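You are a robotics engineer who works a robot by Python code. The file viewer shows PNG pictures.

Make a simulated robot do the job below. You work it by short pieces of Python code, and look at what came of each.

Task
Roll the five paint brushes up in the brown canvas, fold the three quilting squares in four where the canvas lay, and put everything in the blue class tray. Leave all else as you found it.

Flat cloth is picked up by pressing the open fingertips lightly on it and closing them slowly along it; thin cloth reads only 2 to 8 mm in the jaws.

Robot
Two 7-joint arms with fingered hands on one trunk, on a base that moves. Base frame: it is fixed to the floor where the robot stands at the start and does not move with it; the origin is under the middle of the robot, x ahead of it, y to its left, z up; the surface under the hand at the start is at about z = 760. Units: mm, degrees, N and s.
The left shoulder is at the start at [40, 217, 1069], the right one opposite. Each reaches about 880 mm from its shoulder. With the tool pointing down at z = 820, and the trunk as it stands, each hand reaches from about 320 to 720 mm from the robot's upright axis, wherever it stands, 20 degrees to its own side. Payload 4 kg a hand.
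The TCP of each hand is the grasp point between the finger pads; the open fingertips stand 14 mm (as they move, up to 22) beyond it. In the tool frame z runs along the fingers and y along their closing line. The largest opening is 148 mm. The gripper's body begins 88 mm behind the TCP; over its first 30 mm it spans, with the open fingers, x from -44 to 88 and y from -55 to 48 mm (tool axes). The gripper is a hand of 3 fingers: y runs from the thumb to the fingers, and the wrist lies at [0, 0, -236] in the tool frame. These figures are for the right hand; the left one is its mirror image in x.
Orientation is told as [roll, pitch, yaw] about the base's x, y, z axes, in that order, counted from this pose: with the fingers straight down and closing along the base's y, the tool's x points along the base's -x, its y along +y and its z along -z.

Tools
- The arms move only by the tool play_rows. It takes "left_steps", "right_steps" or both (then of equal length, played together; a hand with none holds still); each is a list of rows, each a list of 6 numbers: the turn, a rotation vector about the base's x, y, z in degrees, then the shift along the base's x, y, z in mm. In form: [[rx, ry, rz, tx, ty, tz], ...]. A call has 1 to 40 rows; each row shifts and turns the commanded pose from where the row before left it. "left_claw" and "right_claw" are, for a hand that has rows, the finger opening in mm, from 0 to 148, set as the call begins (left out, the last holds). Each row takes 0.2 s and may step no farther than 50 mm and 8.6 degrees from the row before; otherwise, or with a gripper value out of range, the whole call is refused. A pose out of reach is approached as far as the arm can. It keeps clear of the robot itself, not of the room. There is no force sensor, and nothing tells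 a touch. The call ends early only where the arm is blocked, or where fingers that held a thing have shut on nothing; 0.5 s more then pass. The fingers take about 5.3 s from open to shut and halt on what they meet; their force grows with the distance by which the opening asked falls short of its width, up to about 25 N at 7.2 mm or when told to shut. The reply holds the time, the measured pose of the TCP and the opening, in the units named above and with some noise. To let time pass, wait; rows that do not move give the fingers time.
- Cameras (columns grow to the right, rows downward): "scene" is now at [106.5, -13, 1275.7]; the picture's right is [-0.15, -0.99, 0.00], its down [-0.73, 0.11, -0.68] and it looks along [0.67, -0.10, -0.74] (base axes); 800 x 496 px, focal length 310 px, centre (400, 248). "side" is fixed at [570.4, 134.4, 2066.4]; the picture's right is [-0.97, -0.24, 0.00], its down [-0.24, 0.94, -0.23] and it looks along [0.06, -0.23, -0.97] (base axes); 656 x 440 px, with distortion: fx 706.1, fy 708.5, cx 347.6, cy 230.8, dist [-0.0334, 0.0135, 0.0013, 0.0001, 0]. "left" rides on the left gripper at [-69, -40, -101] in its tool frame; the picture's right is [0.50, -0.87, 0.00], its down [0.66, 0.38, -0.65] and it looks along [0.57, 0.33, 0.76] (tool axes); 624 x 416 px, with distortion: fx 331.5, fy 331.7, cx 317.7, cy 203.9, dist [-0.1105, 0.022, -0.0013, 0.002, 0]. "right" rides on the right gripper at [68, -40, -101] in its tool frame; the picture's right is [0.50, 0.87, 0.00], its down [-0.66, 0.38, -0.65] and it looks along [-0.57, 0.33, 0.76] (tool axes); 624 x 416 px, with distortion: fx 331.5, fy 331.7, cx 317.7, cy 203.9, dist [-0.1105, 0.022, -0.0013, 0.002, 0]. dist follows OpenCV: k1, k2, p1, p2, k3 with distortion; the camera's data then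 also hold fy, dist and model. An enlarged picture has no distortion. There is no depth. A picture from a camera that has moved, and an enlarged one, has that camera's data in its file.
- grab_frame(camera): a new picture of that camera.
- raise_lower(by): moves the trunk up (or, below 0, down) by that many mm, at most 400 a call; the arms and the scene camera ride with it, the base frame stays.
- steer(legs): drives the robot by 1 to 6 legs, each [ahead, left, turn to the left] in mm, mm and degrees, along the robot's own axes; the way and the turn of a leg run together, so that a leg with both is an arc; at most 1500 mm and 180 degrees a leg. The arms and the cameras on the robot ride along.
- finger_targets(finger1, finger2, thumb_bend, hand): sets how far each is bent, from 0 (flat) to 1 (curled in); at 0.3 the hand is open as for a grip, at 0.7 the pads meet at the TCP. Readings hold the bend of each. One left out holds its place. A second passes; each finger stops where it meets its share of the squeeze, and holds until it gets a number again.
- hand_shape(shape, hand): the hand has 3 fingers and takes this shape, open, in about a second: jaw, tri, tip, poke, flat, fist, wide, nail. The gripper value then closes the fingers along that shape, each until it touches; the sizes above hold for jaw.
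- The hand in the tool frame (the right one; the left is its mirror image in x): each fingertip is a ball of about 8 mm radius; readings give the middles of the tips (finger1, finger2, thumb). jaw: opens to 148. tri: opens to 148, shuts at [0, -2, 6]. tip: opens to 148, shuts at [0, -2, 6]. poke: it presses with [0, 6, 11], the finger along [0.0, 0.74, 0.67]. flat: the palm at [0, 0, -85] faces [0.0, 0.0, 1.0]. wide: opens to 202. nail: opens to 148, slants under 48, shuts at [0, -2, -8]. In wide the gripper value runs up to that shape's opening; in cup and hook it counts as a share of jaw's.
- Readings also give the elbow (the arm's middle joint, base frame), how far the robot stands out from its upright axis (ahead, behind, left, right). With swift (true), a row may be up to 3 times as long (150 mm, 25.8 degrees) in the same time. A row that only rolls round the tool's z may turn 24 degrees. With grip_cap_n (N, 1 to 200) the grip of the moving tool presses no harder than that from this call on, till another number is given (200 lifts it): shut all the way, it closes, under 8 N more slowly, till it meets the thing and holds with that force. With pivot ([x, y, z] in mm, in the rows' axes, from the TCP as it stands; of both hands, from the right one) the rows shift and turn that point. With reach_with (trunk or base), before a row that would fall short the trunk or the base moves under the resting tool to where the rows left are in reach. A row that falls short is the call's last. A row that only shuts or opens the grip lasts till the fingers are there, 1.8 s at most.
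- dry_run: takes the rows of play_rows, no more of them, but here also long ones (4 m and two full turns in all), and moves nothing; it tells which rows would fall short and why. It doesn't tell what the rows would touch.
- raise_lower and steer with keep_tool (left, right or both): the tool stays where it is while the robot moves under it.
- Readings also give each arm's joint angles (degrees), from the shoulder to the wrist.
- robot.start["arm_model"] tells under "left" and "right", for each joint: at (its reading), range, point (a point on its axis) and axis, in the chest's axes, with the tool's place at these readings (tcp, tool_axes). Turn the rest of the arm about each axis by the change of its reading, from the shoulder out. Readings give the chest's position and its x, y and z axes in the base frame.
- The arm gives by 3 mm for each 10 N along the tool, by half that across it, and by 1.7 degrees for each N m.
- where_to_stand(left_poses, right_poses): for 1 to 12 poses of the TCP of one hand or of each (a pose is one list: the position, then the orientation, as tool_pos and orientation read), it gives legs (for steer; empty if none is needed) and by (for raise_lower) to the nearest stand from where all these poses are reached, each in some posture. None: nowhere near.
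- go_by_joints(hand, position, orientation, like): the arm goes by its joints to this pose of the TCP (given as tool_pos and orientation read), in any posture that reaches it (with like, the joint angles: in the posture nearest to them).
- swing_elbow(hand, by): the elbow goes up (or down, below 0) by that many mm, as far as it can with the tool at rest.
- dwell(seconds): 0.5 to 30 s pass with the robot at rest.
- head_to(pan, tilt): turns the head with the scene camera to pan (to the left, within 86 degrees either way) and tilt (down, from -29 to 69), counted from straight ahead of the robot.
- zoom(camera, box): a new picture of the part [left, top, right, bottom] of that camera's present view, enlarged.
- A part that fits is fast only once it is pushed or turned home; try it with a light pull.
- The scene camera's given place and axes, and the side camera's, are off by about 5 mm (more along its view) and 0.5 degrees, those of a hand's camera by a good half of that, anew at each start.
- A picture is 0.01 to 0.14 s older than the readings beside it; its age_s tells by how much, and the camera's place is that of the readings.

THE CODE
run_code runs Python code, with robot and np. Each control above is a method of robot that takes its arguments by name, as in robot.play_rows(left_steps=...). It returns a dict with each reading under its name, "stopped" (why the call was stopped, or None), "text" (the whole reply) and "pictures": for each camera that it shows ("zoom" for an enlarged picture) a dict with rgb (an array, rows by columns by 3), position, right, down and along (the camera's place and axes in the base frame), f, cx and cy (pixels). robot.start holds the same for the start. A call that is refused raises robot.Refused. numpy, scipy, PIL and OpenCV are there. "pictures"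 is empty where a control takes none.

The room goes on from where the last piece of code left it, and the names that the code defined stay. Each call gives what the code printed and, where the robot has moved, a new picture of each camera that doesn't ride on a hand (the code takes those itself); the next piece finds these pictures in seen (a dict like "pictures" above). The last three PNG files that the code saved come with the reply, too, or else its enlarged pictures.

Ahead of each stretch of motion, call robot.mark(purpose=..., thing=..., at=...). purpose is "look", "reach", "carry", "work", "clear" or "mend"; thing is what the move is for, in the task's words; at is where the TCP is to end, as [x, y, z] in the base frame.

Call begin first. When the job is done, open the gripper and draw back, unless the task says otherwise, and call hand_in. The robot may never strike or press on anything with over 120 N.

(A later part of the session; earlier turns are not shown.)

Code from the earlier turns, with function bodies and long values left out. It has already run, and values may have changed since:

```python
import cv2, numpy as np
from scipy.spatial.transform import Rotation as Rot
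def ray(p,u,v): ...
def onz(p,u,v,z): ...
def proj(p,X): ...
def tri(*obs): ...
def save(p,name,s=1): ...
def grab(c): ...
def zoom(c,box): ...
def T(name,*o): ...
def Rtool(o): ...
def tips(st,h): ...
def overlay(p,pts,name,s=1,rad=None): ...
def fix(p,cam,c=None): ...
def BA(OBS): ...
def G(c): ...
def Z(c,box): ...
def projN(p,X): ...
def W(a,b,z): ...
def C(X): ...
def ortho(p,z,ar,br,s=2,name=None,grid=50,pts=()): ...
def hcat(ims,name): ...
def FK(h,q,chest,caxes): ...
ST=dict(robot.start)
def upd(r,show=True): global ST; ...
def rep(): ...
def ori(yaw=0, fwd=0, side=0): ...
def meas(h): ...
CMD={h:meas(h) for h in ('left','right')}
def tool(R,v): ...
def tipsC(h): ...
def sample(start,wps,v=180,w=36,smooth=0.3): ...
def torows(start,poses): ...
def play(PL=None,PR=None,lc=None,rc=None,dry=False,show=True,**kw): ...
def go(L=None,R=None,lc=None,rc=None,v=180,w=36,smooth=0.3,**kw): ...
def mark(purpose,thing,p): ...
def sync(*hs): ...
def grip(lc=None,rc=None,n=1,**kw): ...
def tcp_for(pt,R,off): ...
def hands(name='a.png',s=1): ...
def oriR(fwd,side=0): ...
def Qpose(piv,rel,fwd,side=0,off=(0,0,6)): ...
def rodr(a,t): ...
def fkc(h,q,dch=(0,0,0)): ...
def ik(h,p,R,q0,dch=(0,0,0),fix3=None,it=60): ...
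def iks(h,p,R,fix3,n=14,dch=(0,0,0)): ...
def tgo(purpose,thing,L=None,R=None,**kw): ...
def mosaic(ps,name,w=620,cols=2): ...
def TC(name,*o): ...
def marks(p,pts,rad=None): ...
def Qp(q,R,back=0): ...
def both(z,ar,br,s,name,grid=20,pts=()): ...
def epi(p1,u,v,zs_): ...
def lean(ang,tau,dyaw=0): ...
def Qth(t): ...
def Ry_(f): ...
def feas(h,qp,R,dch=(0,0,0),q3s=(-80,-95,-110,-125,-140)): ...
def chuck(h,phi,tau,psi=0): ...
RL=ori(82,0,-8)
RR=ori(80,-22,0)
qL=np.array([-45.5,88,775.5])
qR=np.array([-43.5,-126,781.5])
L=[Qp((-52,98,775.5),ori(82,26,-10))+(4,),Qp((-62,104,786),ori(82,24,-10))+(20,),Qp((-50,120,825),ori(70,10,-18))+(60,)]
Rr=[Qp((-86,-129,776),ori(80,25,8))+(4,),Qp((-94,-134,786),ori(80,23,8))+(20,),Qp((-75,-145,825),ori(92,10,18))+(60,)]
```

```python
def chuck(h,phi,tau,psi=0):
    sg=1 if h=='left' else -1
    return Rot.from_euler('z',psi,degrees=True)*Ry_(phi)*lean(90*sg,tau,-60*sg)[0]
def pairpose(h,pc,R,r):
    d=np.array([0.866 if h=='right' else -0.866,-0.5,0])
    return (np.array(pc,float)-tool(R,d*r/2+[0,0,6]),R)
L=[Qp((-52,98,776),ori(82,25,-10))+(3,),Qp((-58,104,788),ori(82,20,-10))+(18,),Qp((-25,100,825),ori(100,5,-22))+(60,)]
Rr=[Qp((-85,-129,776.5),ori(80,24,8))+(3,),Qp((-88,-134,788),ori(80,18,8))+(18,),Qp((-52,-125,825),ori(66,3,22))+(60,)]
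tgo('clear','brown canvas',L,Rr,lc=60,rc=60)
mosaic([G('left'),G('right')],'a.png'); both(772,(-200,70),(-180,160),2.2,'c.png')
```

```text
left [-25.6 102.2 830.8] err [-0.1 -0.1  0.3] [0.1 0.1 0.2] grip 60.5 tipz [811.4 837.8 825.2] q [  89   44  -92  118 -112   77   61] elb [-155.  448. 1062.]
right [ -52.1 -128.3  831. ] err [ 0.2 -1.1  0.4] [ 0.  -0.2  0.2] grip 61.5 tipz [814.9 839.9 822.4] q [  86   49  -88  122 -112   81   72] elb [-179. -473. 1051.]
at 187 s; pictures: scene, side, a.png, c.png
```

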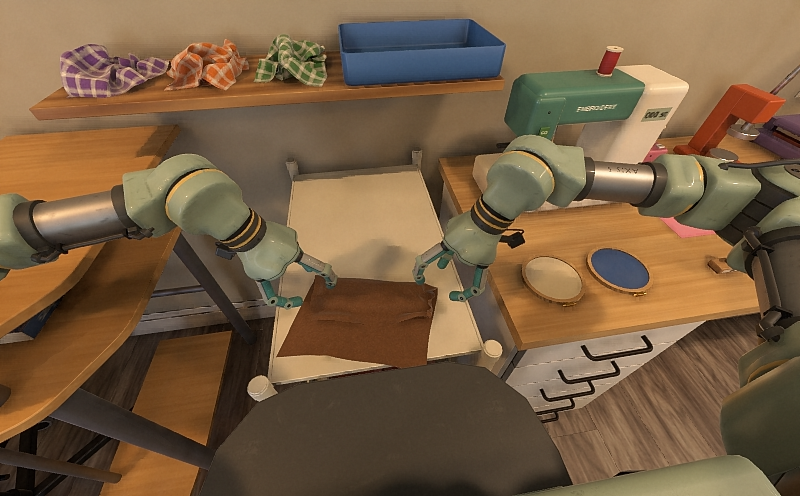

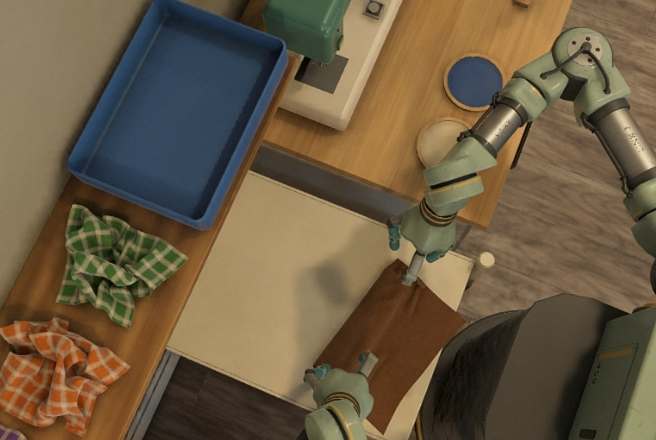

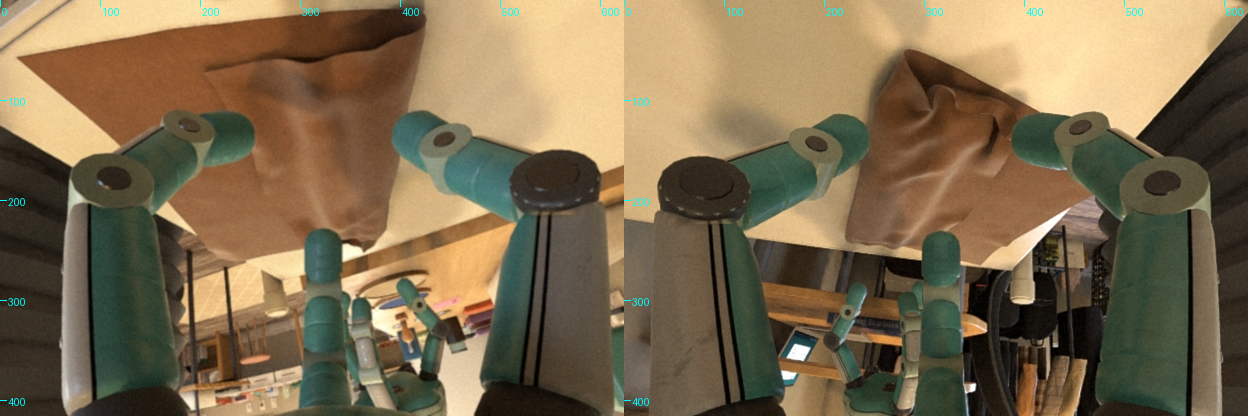

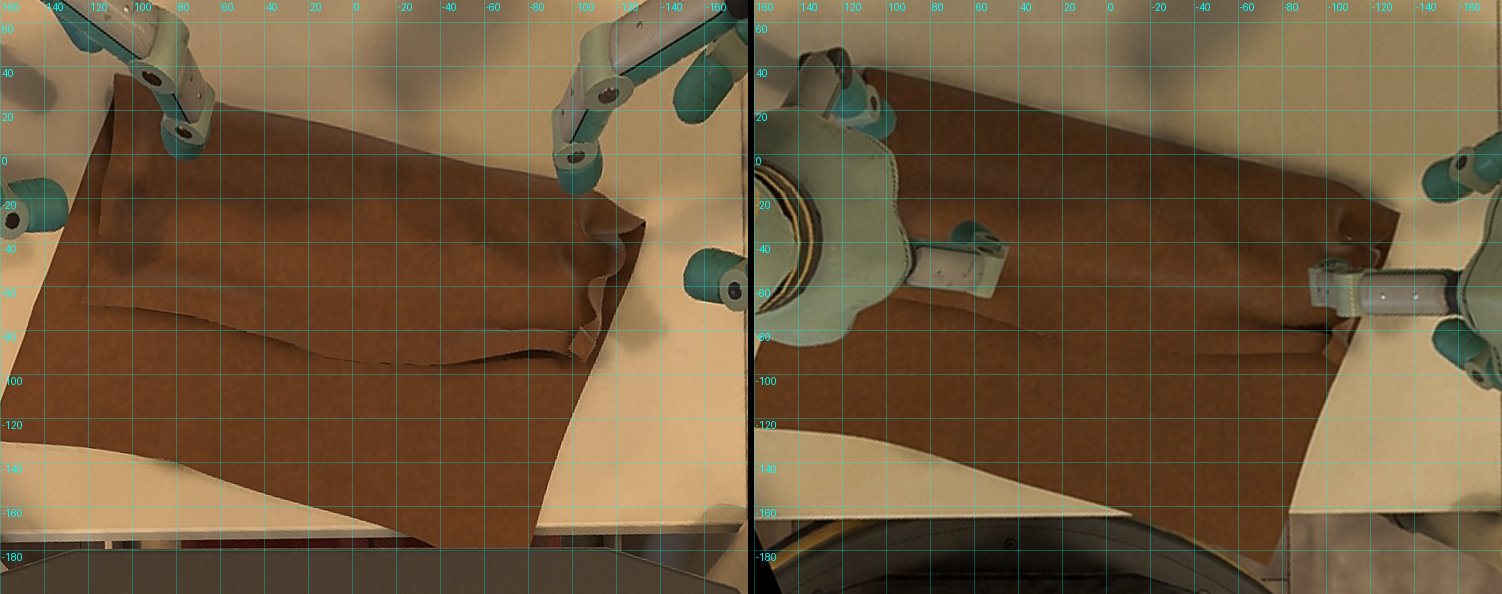

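```python
sync()
psi=-13.5; cS=np.array([-19.5,6,0.]); 
def sn(c,psi,s,n,z): 
    return np.array([c[0],c[1],z])+Rot.from_euler('z',psi,degrees=True).apply([n,s,0])
tau=35
PL=pairpose('left',sn(cS,psi,77,0,771),chuck('left',0,tau,psi),51); PR=pairpose('right',sn(cS,psi,-75,0,770.3),chuck('right',0,tau,psi),51)
up=np.array([0,0,1.])
tgo('reach','brown canvas',[(PL[0]+22*up,PL[1],45),(PL[0],PL[1],30)],[(PR[0]+22*up,PR[1],45),(PR[0],PR[1],30)],lc=86,rc=86)
print(tipsC('left'),tipsC('right'))
mosaic([G('left'),G('right')],'a.png'); both(772,(-120,70),(-150,160),2.2,'c.png')
```

```text
left [ -5.8  64.4 790.5] err [-0.2  0.5 -0. ] [ 0.2 -0.   0.3] grip 85.2 tipz [770.9 814.9 771.2] q [ 78  38 -87  99 -95  74  49] elb [-143.  422. 1006.]
right [-33.5 -50.2 789.4] err [-0.5 -0.2 -0.4] [-0.1  0.1  0.3] grip 84.5 tipz [769.9 814.2 770.7] q [  71   43  -82  120 -122   68  100] elb [-167. -444.  980.]
[[-43.4  91.8 770.9]
 [-15.3  20.6 814.9]
 [ 40.8  72.  771.2]] [[-80.7 -56.8 769.9]
 [-22.9  -6.9 814.2]
 [  4.6 -77.3 770.7]]
at 191 s; pictures: scene, side, a.png, c.png
```

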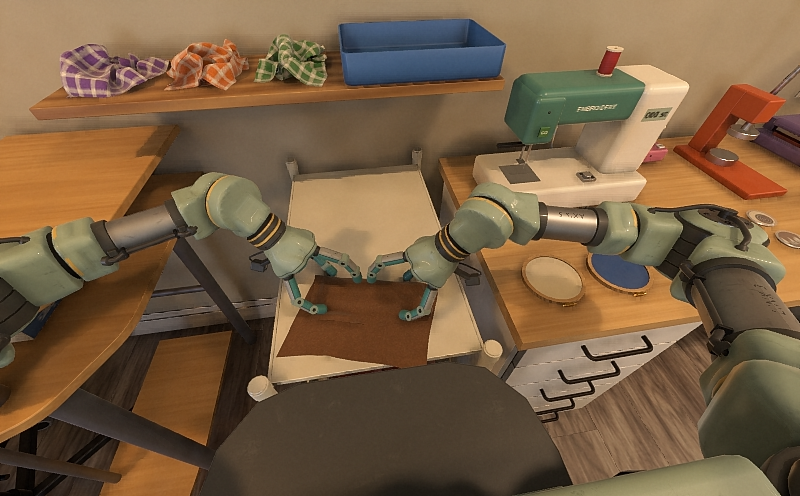

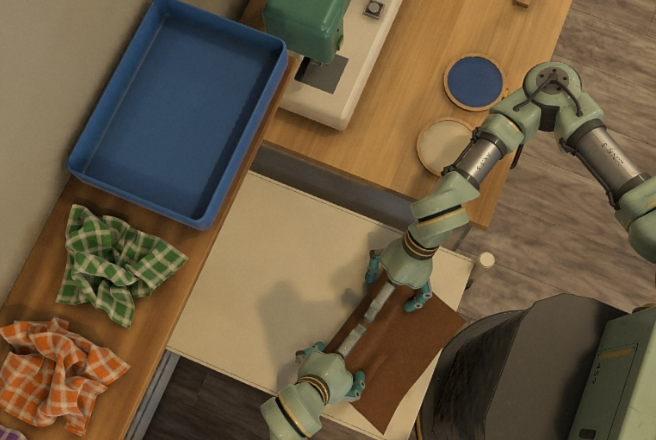

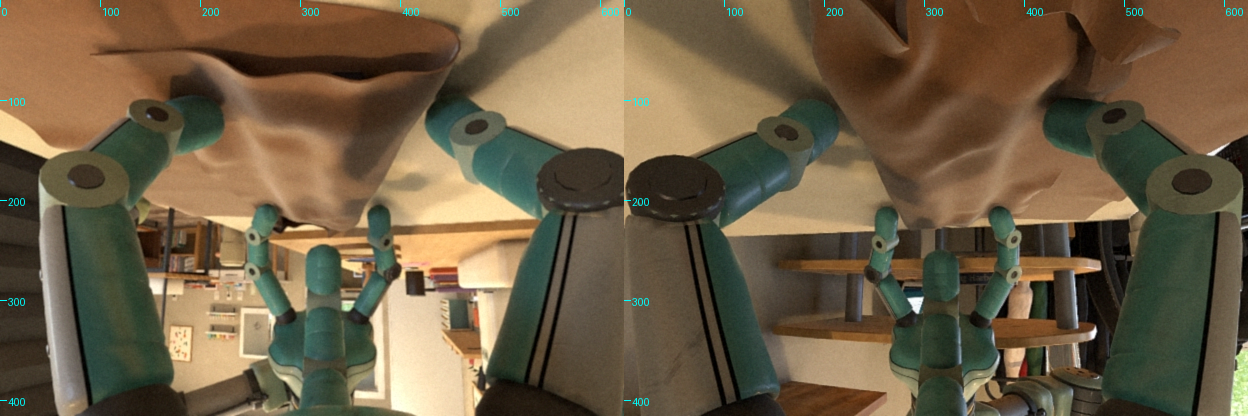

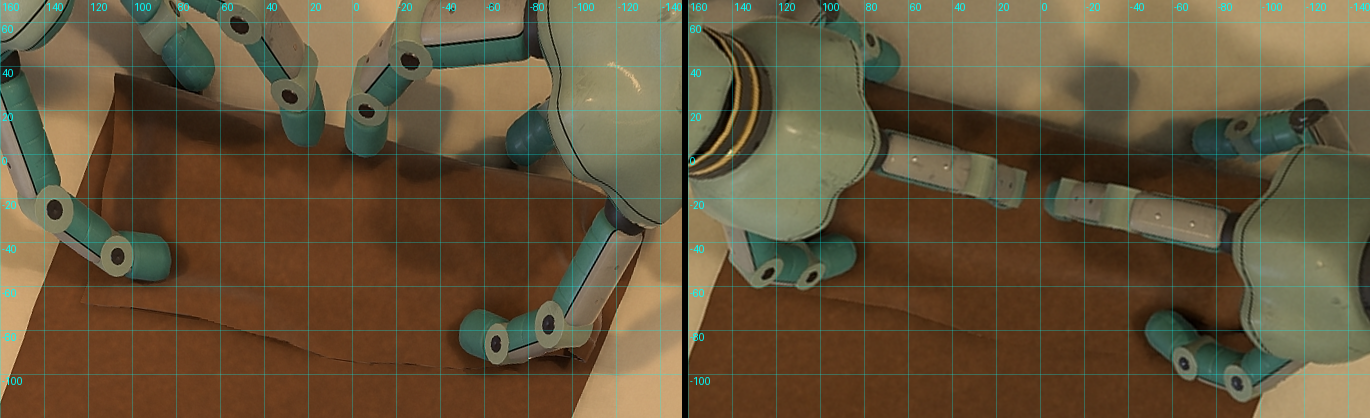

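```python
PL=pairpose('left',sn(cS,psi,77,0,770.5),chuck('left',0,tau,psi),44); PR=pairpose('right',sn(cS,psi,-75,0,769.8),chuck('right',0,tau,psi),44)
mark('work','brown canvas',PR[0])
go(L=[(PL[0],PL[1],5),('wait',0.6)],R=[(PR[0],PR[1],5),('wait',0.6)],lc=48,rc=48,grip_cap_n=7,smooth=0.1)
print(tipsC('left'),tipsC('right'))
mosaic([G('left'),G('right')],'a.png'); save(Z('scene',[285,255,460,355]),'b.png')
```

```text
left [ -4.7  67.  788.3] err [0.2 0.3 0.3] [ 0.1 -0.   0.2] grip 38.5 tipz [776.9 797.9 776.8] q [ 77  39 -87  98 -95  74  49] elb [-143.  423. 1005.]
right [-33.9 -52.5 788.9] err [-0.3  0.2  1.6] [-0.1 -0.2  0.3] grip 45.4 tipz [774.6 801.1 775.3] q [  71   44  -82  120 -122   68  100] elb [-168. -445.  979.]
[[-24.6  78.4 776.9]
 [-10.2  42.4 797.9]
 [ 19.1  70.1 776.8]] [[-65.8 -53.6 774.6]
 [-27.2 -25.5 801.1]
 [ -9.6 -67.3 775.3]]
at 194 s; pictures: scene, side, a.png, b.png
```

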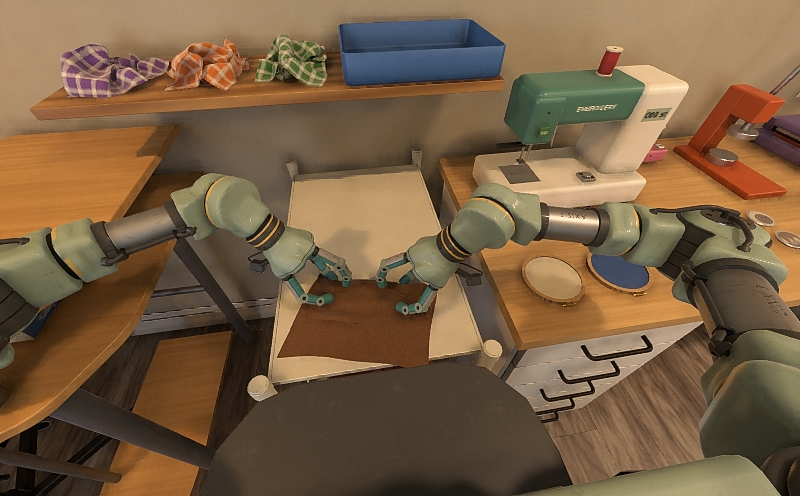

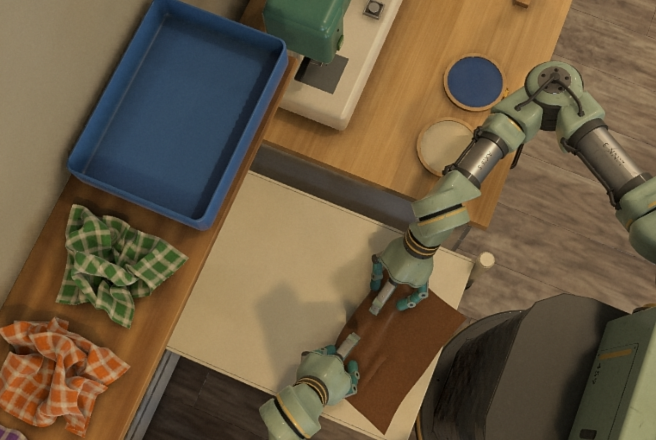

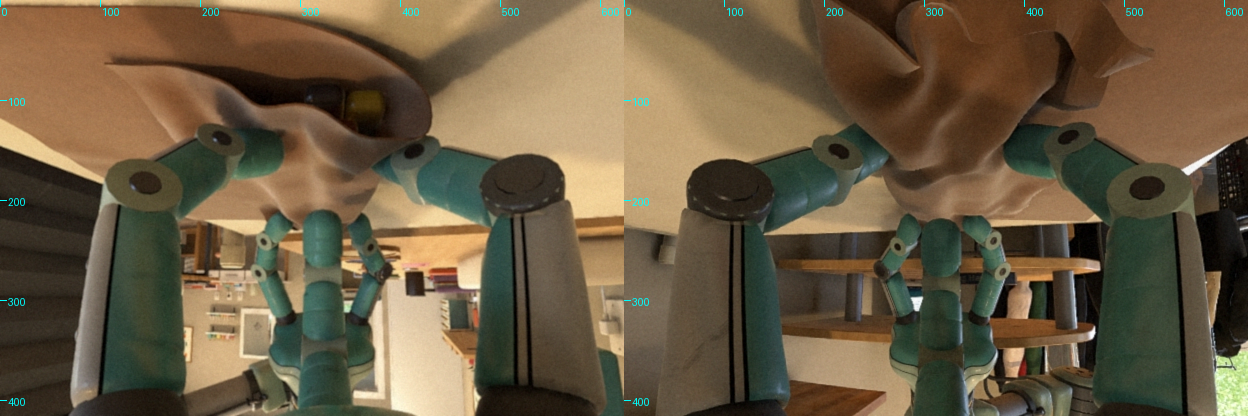

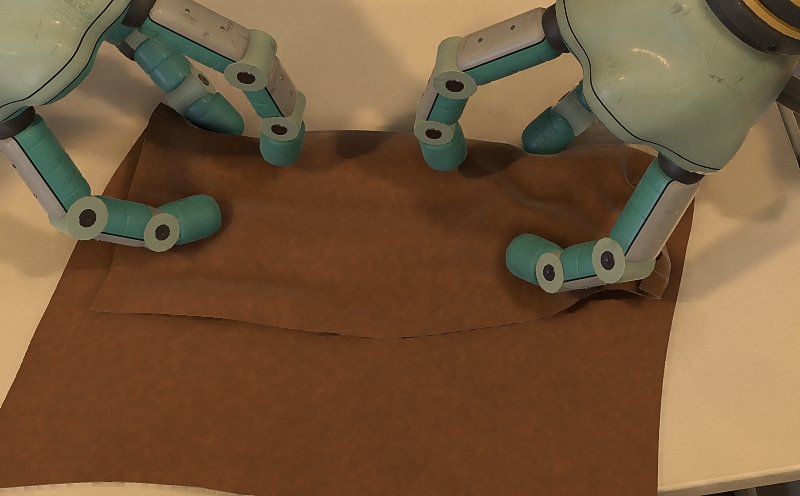

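```python
zl=Z('left',[150,20,450,200]); save(zl,'a.png',1.6)
def SN(X): 
    d=np.array(X)-[cS[0],cS[1],0]; v=Rot.from_euler('z',-psi,degrees=True).apply(d); return np.array([v[1],v[0],v[2]])
pl=G('left')
for n,(u,v) in dict(black=(323,97),yellow=(366,103),fold=(430,105)).items(): print(n,[SN(C(onz(pl,u,v,z))) for z in (762,765,768)])
both(770,(-120,70),(-150,160),2.2,'c.png')
```

```text
black [array([ 85.5,   0.6, 762. ]), array([ 90.2,   0.5, 765. ]), array([ 94.9,   0.4, 768. ])]
yellow [array([ 81.7,  16. , 762. ]), array([ 86.6,  15.2, 765. ]), array([ 91.5,  14.4, 768. ])]
fold [array([ 81. ,  39.6, 762. ]), array([ 86. ,  37.7, 765. ]), array([ 90.9,  35.8, 768. ])]
at 200 s; pictures: a.png, c.png
```

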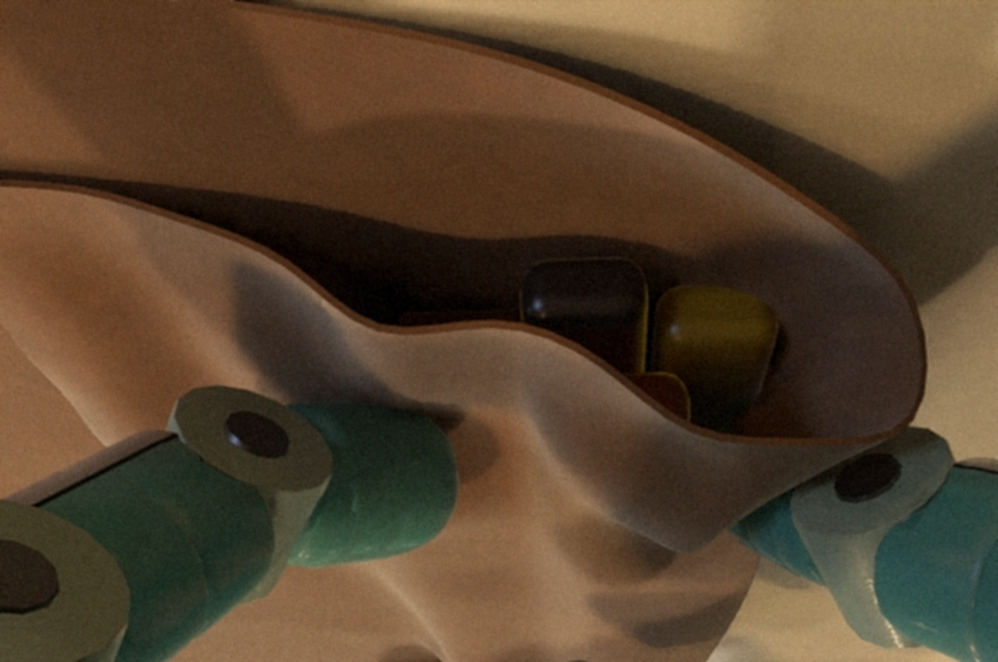

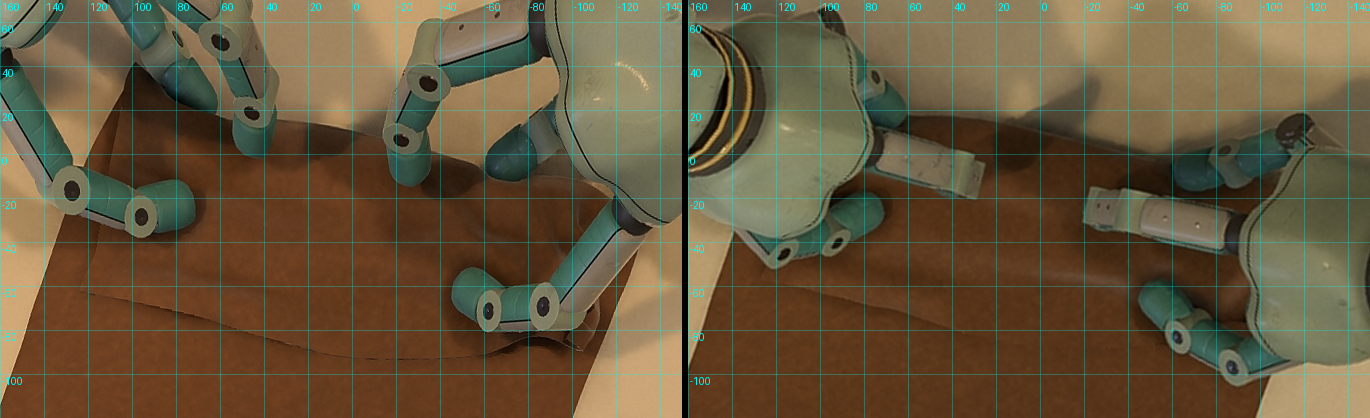

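```python
sync()
SS={'left':74,'right':-73}; DZ={'left':0.6,'right':-0.4}
def PP(h,n,z,phi,r,c=None,ps=None,tau=35):
    c=cS if c is None else c; ps=psi if ps is None else ps
    return pairpose(h,sn(c,ps,SS[h],n,z+DZ[h]),chuck(h,phi,tau,ps),r)
nL,nR=-6.5,-9
def two(f): return f('left'),f('right')
N0={'left':nL,'right':nR}
L,Rr=two(lambda h:[(CMD[h][0]+[0,0,6],None,15),(PP(h,N0[h],779,-2,48)+(8,)),('wait',0.2),PP(h,N0[h],769.8,-2,48)+(20,)])
tgo('mend','brown canvas',L,Rr,lc=80,rc=80,grip_cap_n=10)
print([SN(t) for t in tipsC('left')],[SN(t) for t in tipsC('right')])
L,Rr=two(lambda h:[PP(h,N0[h],769.6,-2,41.5)+(8,),('wait',0.4)])
tgo('work','brown canvas',L,Rr,lc=64,rc=64,smooth=0.1)
print([SN(t) for t in tipsC('left')],[SN(t) for t in tipsC('right')])
mosaic([G('left'),G('right')],'a.png')
```

```text
left [-11.6  63.6 791.1] err [0.1 0.  2. ] [0.2 0.  0.2] grip 78.7 tipz [776.8 813.7 770.9] q [ 78  38 -87  98 -94  75  50] elb [-140.  419. 1006.]
right [-40.5 -48.1 789. ] err [ 0.4 -0.9  0.9] [-0.5 -0.7  0.1] grip 79.4 tipz [771.  810.8 769.8] q [  72   43  -83  120 -121   67  101] elb [-165. -442.  983.]
[array([ 72.3, -45.7, 776.8]), array([ 14.9,  -4.9, 813.7]), array([ 74.1,  34.5, 770.9])] [array([-74. , -49.9, 771. ]), array([-14.2,  -7.9, 810.8]), array([-73.5,  32.6, 769.8])]
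left [-11.7  66.4 786.8] err [-0.6  0.2 -0.2] [0.1 0.1 0.2] grip 45.1 tipz [776.8 799.6 773. ] q [ 78  38 -87  98 -94  75  49] elb [-143.  421. 1004.]
right [-41.8 -49.8 784.5] err [-0.3  0.1 -1.5] [ 0.1 -0.1  0.2] grip 46.8 tipz [772.8 797.  770.7] q [  71   44  -83  120 -121   66  101] elb [-168. -445.  979.]
[array([ 67.6, -29.7, 776.8]), array([ 34.6,  -5.7, 799.6]), array([ 69.9,  18.1, 773. ])] [array([-67.8, -34.7, 772.8]), array([-32.7,  -8.8, 797. ]), array([-68.2,  15.7, 770.7])]
at 207 s; pictures: scene, side, a.png
```

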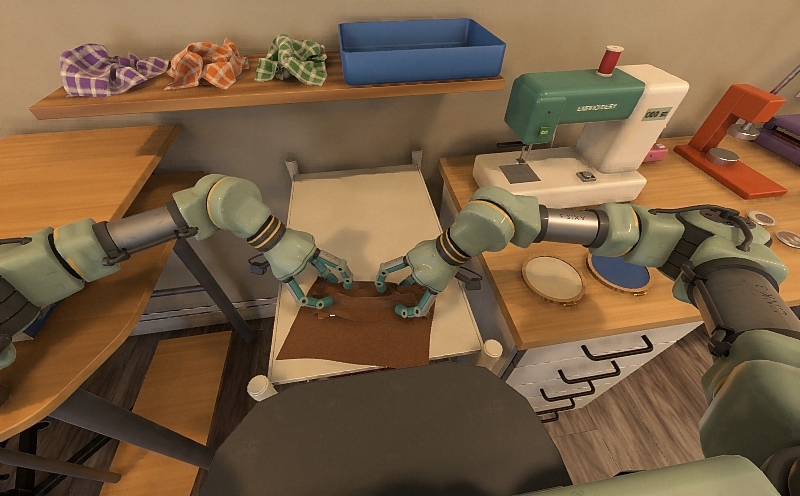

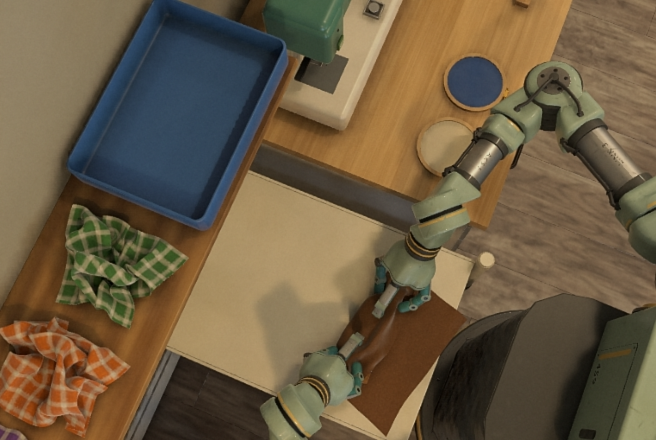

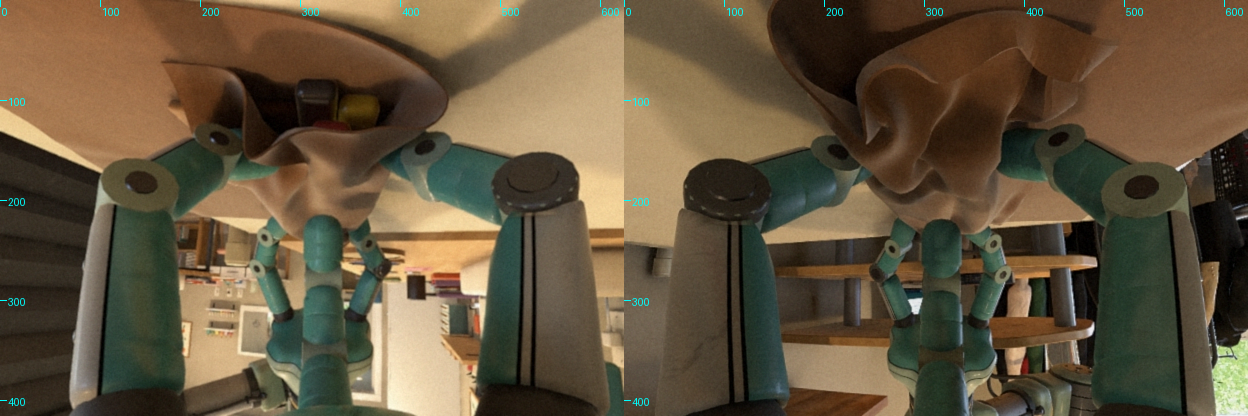

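```python
save(Z('scene',[295,270,445,355]),'b.png',1.3)
mosaic([Z('left',[140,20,460,230]),Z('right',[130,0,510,250])],'a.png')
both(768,(-130,60),(-150,160),2.2,'c.png')
```

```text
at 210 s; pictures: b.png, a.png, c.png
```

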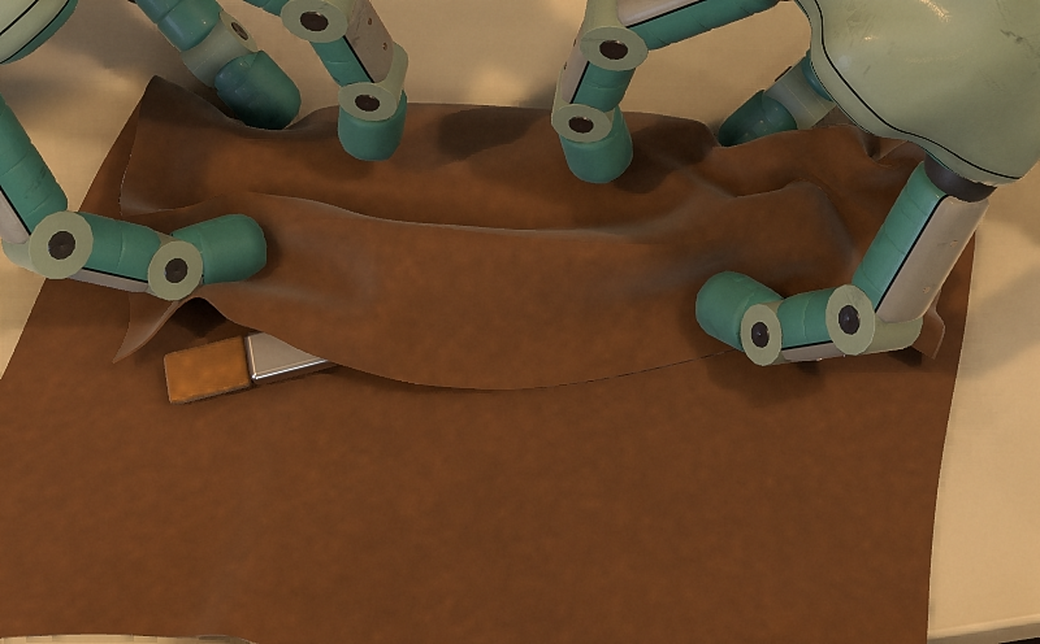

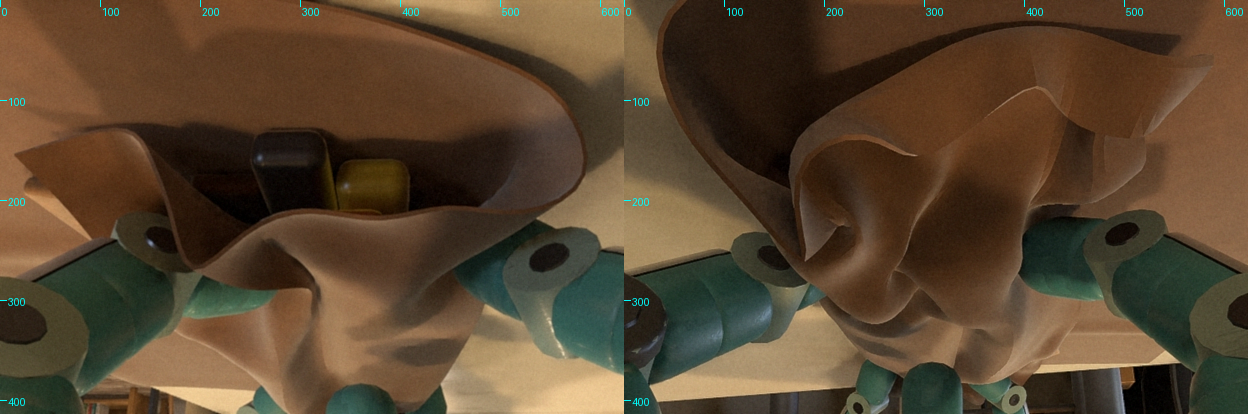

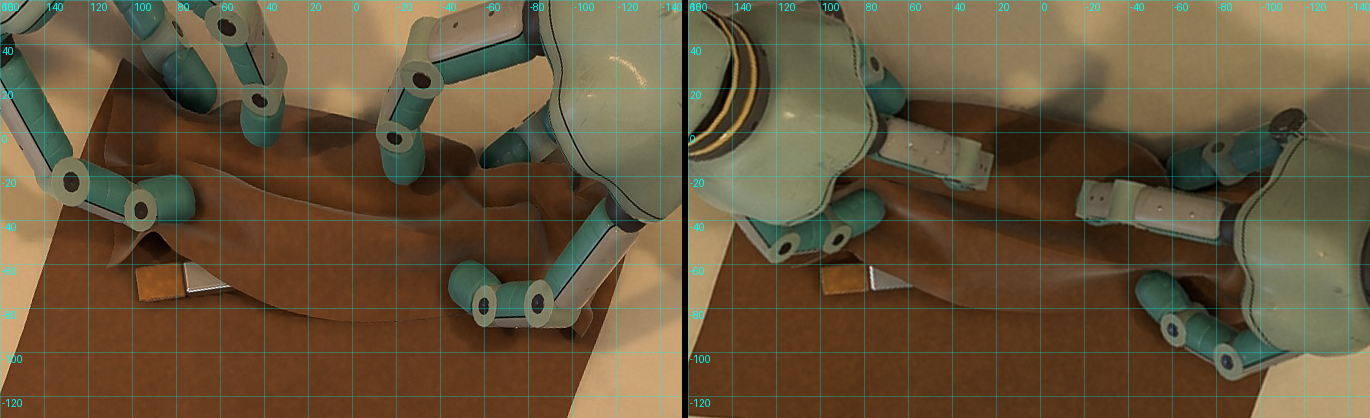

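```python
sync('left')
def NF(h,near,phi,r,ps,tau=35):
    """pose with the near fingertip (finger1) at a given point"""
    R=chuck(h,phi,tau,ps); f=np.array([0.866*r if h=='right' else -0.866*r,0.5*r,6])
    return (np.array(near,float)-tool(R,f),R)
p0=CMD['left'][0]
L=[(p0+[0,0,12],None,12),('wait',0.3),NF('left',(-70,90,795),15,48,psi)+(45,),NF('left',(-92,90,785),17,48,psi)+(45,),NF('left',(-92,90,771.5),17,48,psi)+(25,)]
tgo('mend','green paint brush',L,None,lc=80)
print(tipsC('left'))
save(Z('scene',[295,270,445,355]),'b.png',1.2); save(G('left'),'a.png')
```

```text
left [-62.3  66.7 801.5] err [ 0.1  0.4 -0. ] [ 0.  -0.1  0.1] grip 80.6 tipz [771.3 822.6 795.1] q [  75   49  -87  125 -115   59   70] elb [-186.  473. 1000.]
[[-92.7  90.3 771.3]
 [-79.1  27.3 822.6]
 [-13.7  72.8 795.1]]
at 215 s; pictures: scene, side, b.png, a.png
```

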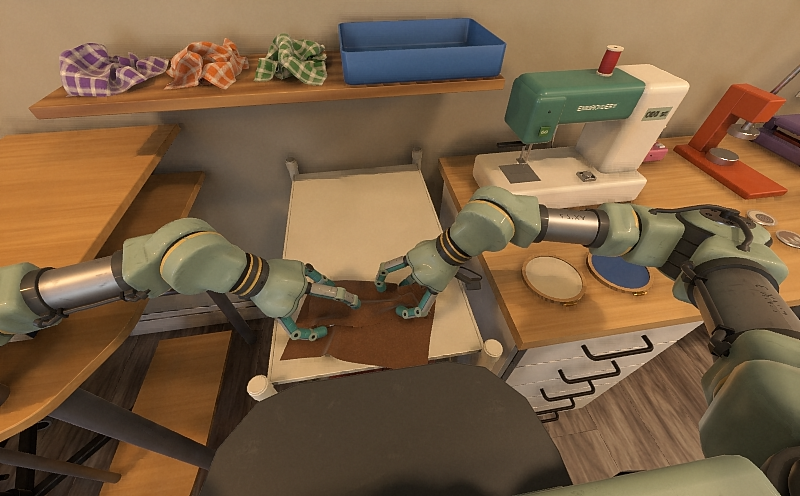

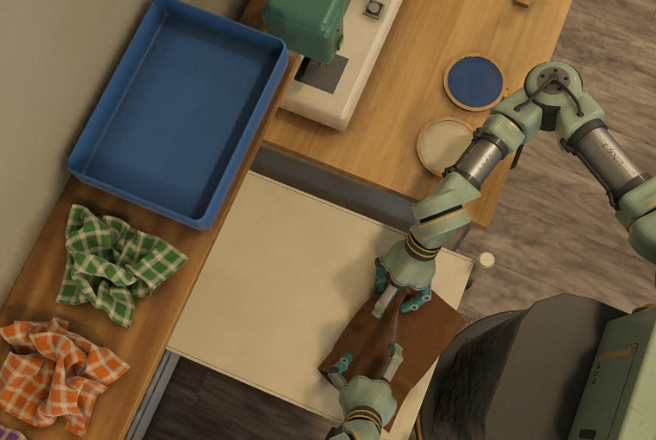

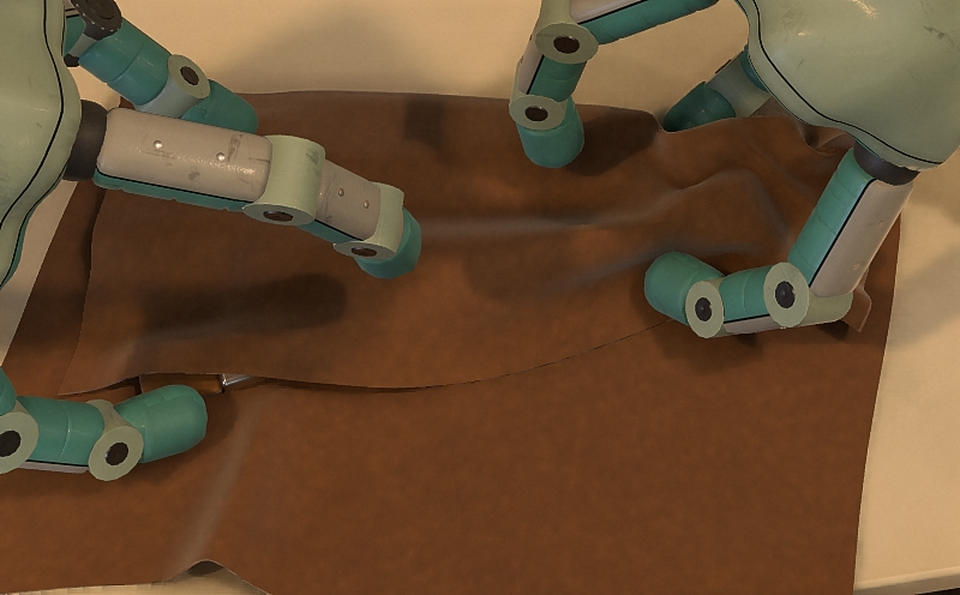

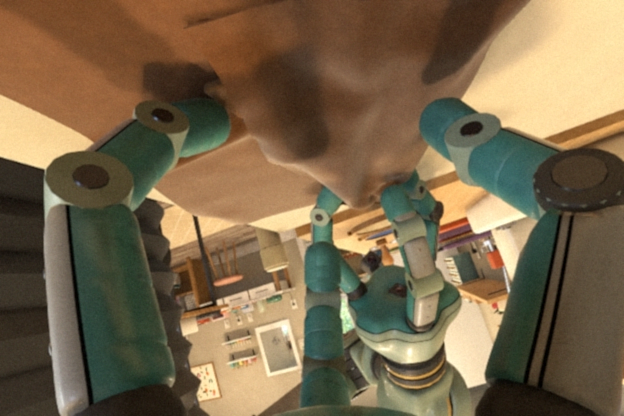

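```python
L=[NF('left',(-62,85,771.3),15,48,psi)+(22,),NF('left',(-52,83,771.3),8,48,psi)+(15,),NF('left',(-50,83,771.3),-1,48,psi)+(10,)]
tgo('mend','green paint brush',L,None,w=15)
print(tipsC('left'),[SN(t) for t in tipsC('left')])
save(Z('scene',[295,270,445,355]),'b.png',1.2); save(Z('left',[140,0,480,230]),'a.png',1.3)
```

```text
left [-12.4  57.5 789.9] err [0.6 0.  0.6] [-0.  -0.2 -0. ] grip 80.0 tipz [771.9 812.2 770.3] q [ 78  38 -87 100 -95  73  51] elb [-140.  418. 1006.]
[[-50.1  82.9 771.9]
 [-22.7  16.6 812.2]
 [ 32.3  63.5 770.3]] [array([ 67.6, -47.7, 771.9]), array([  9.5,  -5.6, 812.2]), array([ 68. ,  36.9, 770.3])]
at 219 s; pictures: scene, side, b.png, a.png
```

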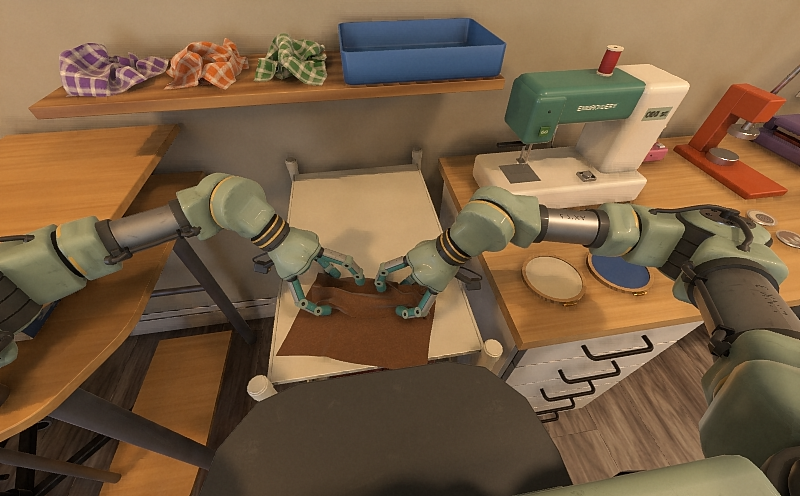

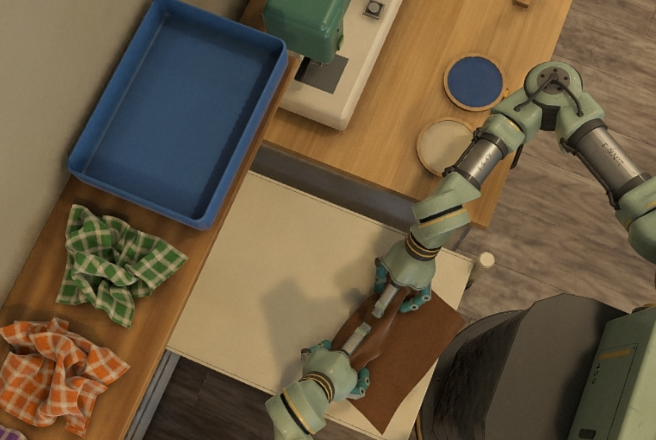

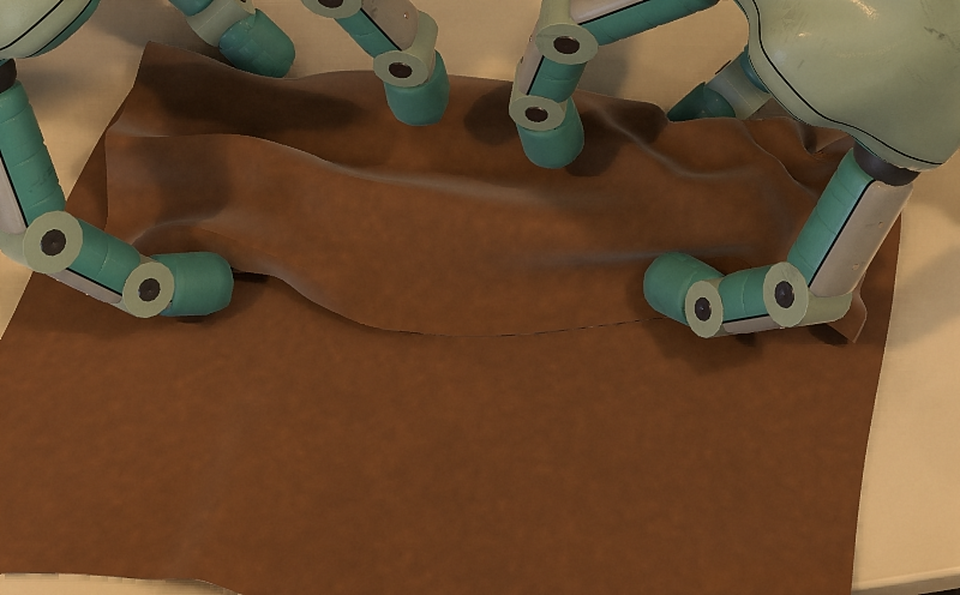

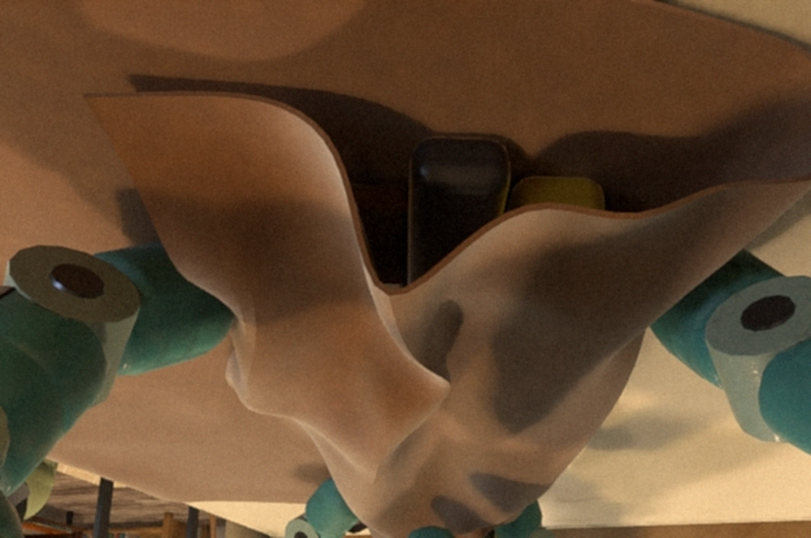

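```python
SS['left']=69
tgo('work','brown canvas',[PP('left',-11,769.6,-1,37.5)+(8,),('wait',0.8)],None,lc=56,smooth=0.1)
print([SN(t) for t in tipsC('left')],[SN(t) for t in tipsC('right')],ST['right_grip_width'])
save(Z('scene',[295,270,445,355]),'b.png',1.2); mosaic([Z('left',[140,0,480,230]),Z('right',[130,0,510,250])],'a.png')
```

```text
left [-16.   63.3 787.9] err [ 0.6 -0.7  2. ] [-0.  -0.2 -0.1] grip 40.8 tipz [777.8 798.  775.9] q [ 78  39 -87 100 -95  73  50] elb [-143.  424. 1005.]
[array([ 63.3, -33.1, 777.8]), array([ 30.1,  -9.4, 798. ]), array([ 64.1,  12.6, 775.9])] [array([-68.5, -37.5, 771.7]), array([-31.6,  -8.3, 797.5]), array([-68.4,  15.6, 770.3])] 47.5
at 222 s; pictures: scene, side, b.png, a.png
```

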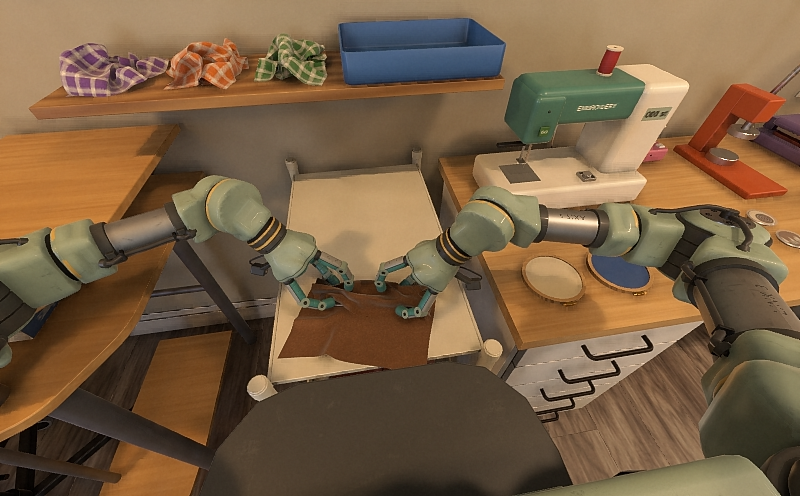

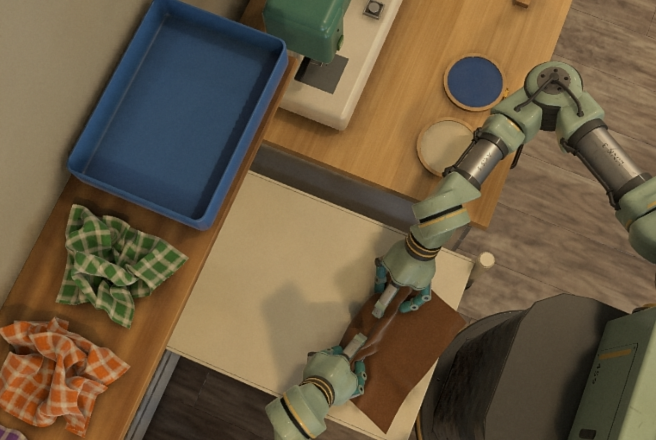

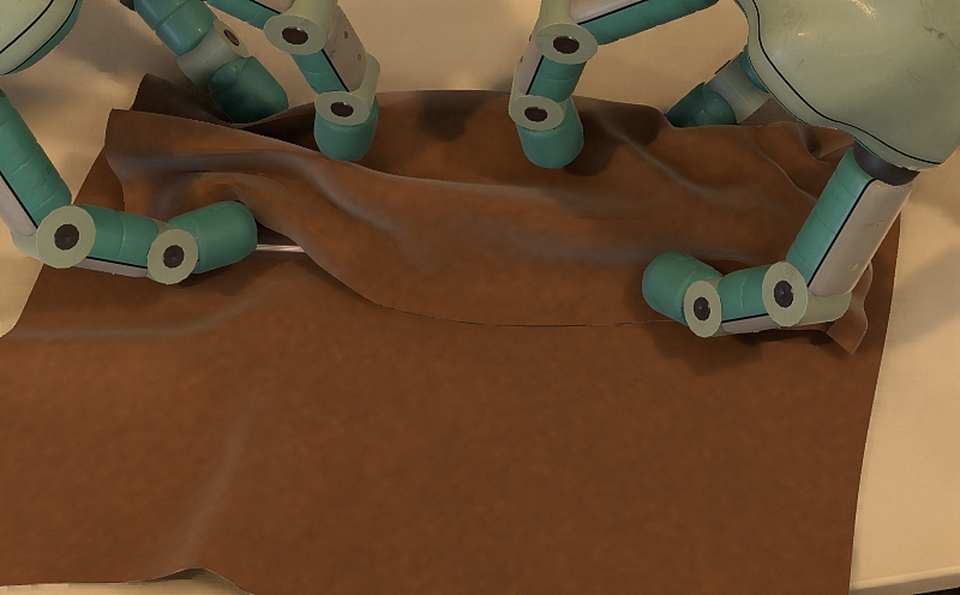

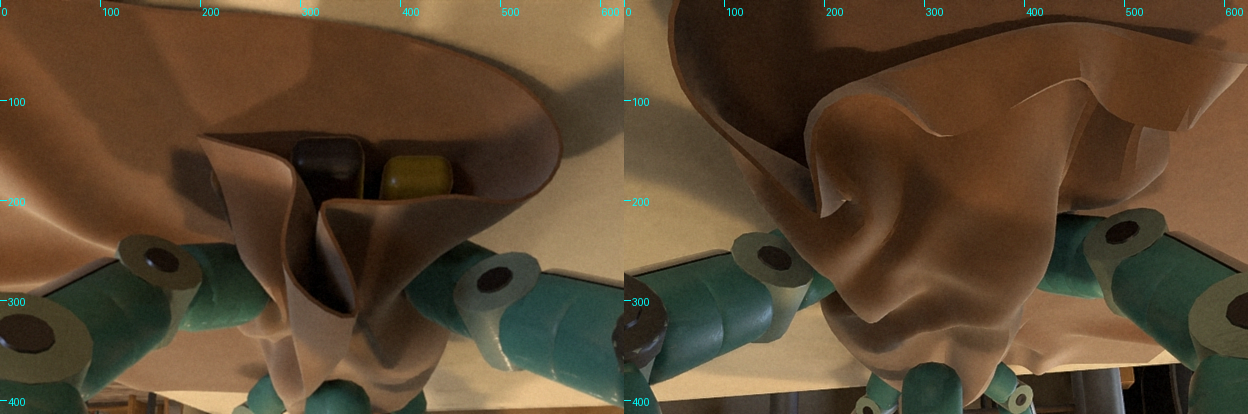

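```python
sync('left')
def upr(phi,ps,side=0): return Rot.from_euler('z',ps,degrees=True)*ori(90,phi,side)
def UP(c,ps,s,n,z,phi,r,side=0):
    """(s,n,z): the middle between the thumb and the line of the two fingers"""
    R=upr(phi,ps,side); return (sn(c,ps,s,n,z)-tool(R,(0,-r/4,6)),R)
p0=CMD['left'][0]
ps=-12
L=[(p0+[0,0,14],None,12),('wait',0.2),UP(cS,ps,36,-14,808,-1,55)+(30,),UP(cS,ps,30,-14,782,-1,55)+(40,),UP(cS,ps,30,-14,770.6,-1,55)+(20,)]
tgo('mend','brown canvas',L,None,lc=94,w=30)
print([SN(t) for t in tipsC('left')])
save(Z('scene',[295,260,455,355]),'b.png',1.2); save(G('left'),'a.png',1.3)
```

```text
left [-40.5  40.7 775.5] err [-0.2 -0.4 -1.3] [0.2 0.2 0. ] grip 95.7 tipz [769.9 770.  768.6] q [  95   18 -107  106 -114   88   49] elb [ -85.  305. 1091.]
[array([ 76.5, -58.3, 769.9]), array([-19.9, -54.8, 770. ]), array([ 30.1,  26.1, 768.6])]
at 228 s; pictures: scene, side, b.png, a.png
```

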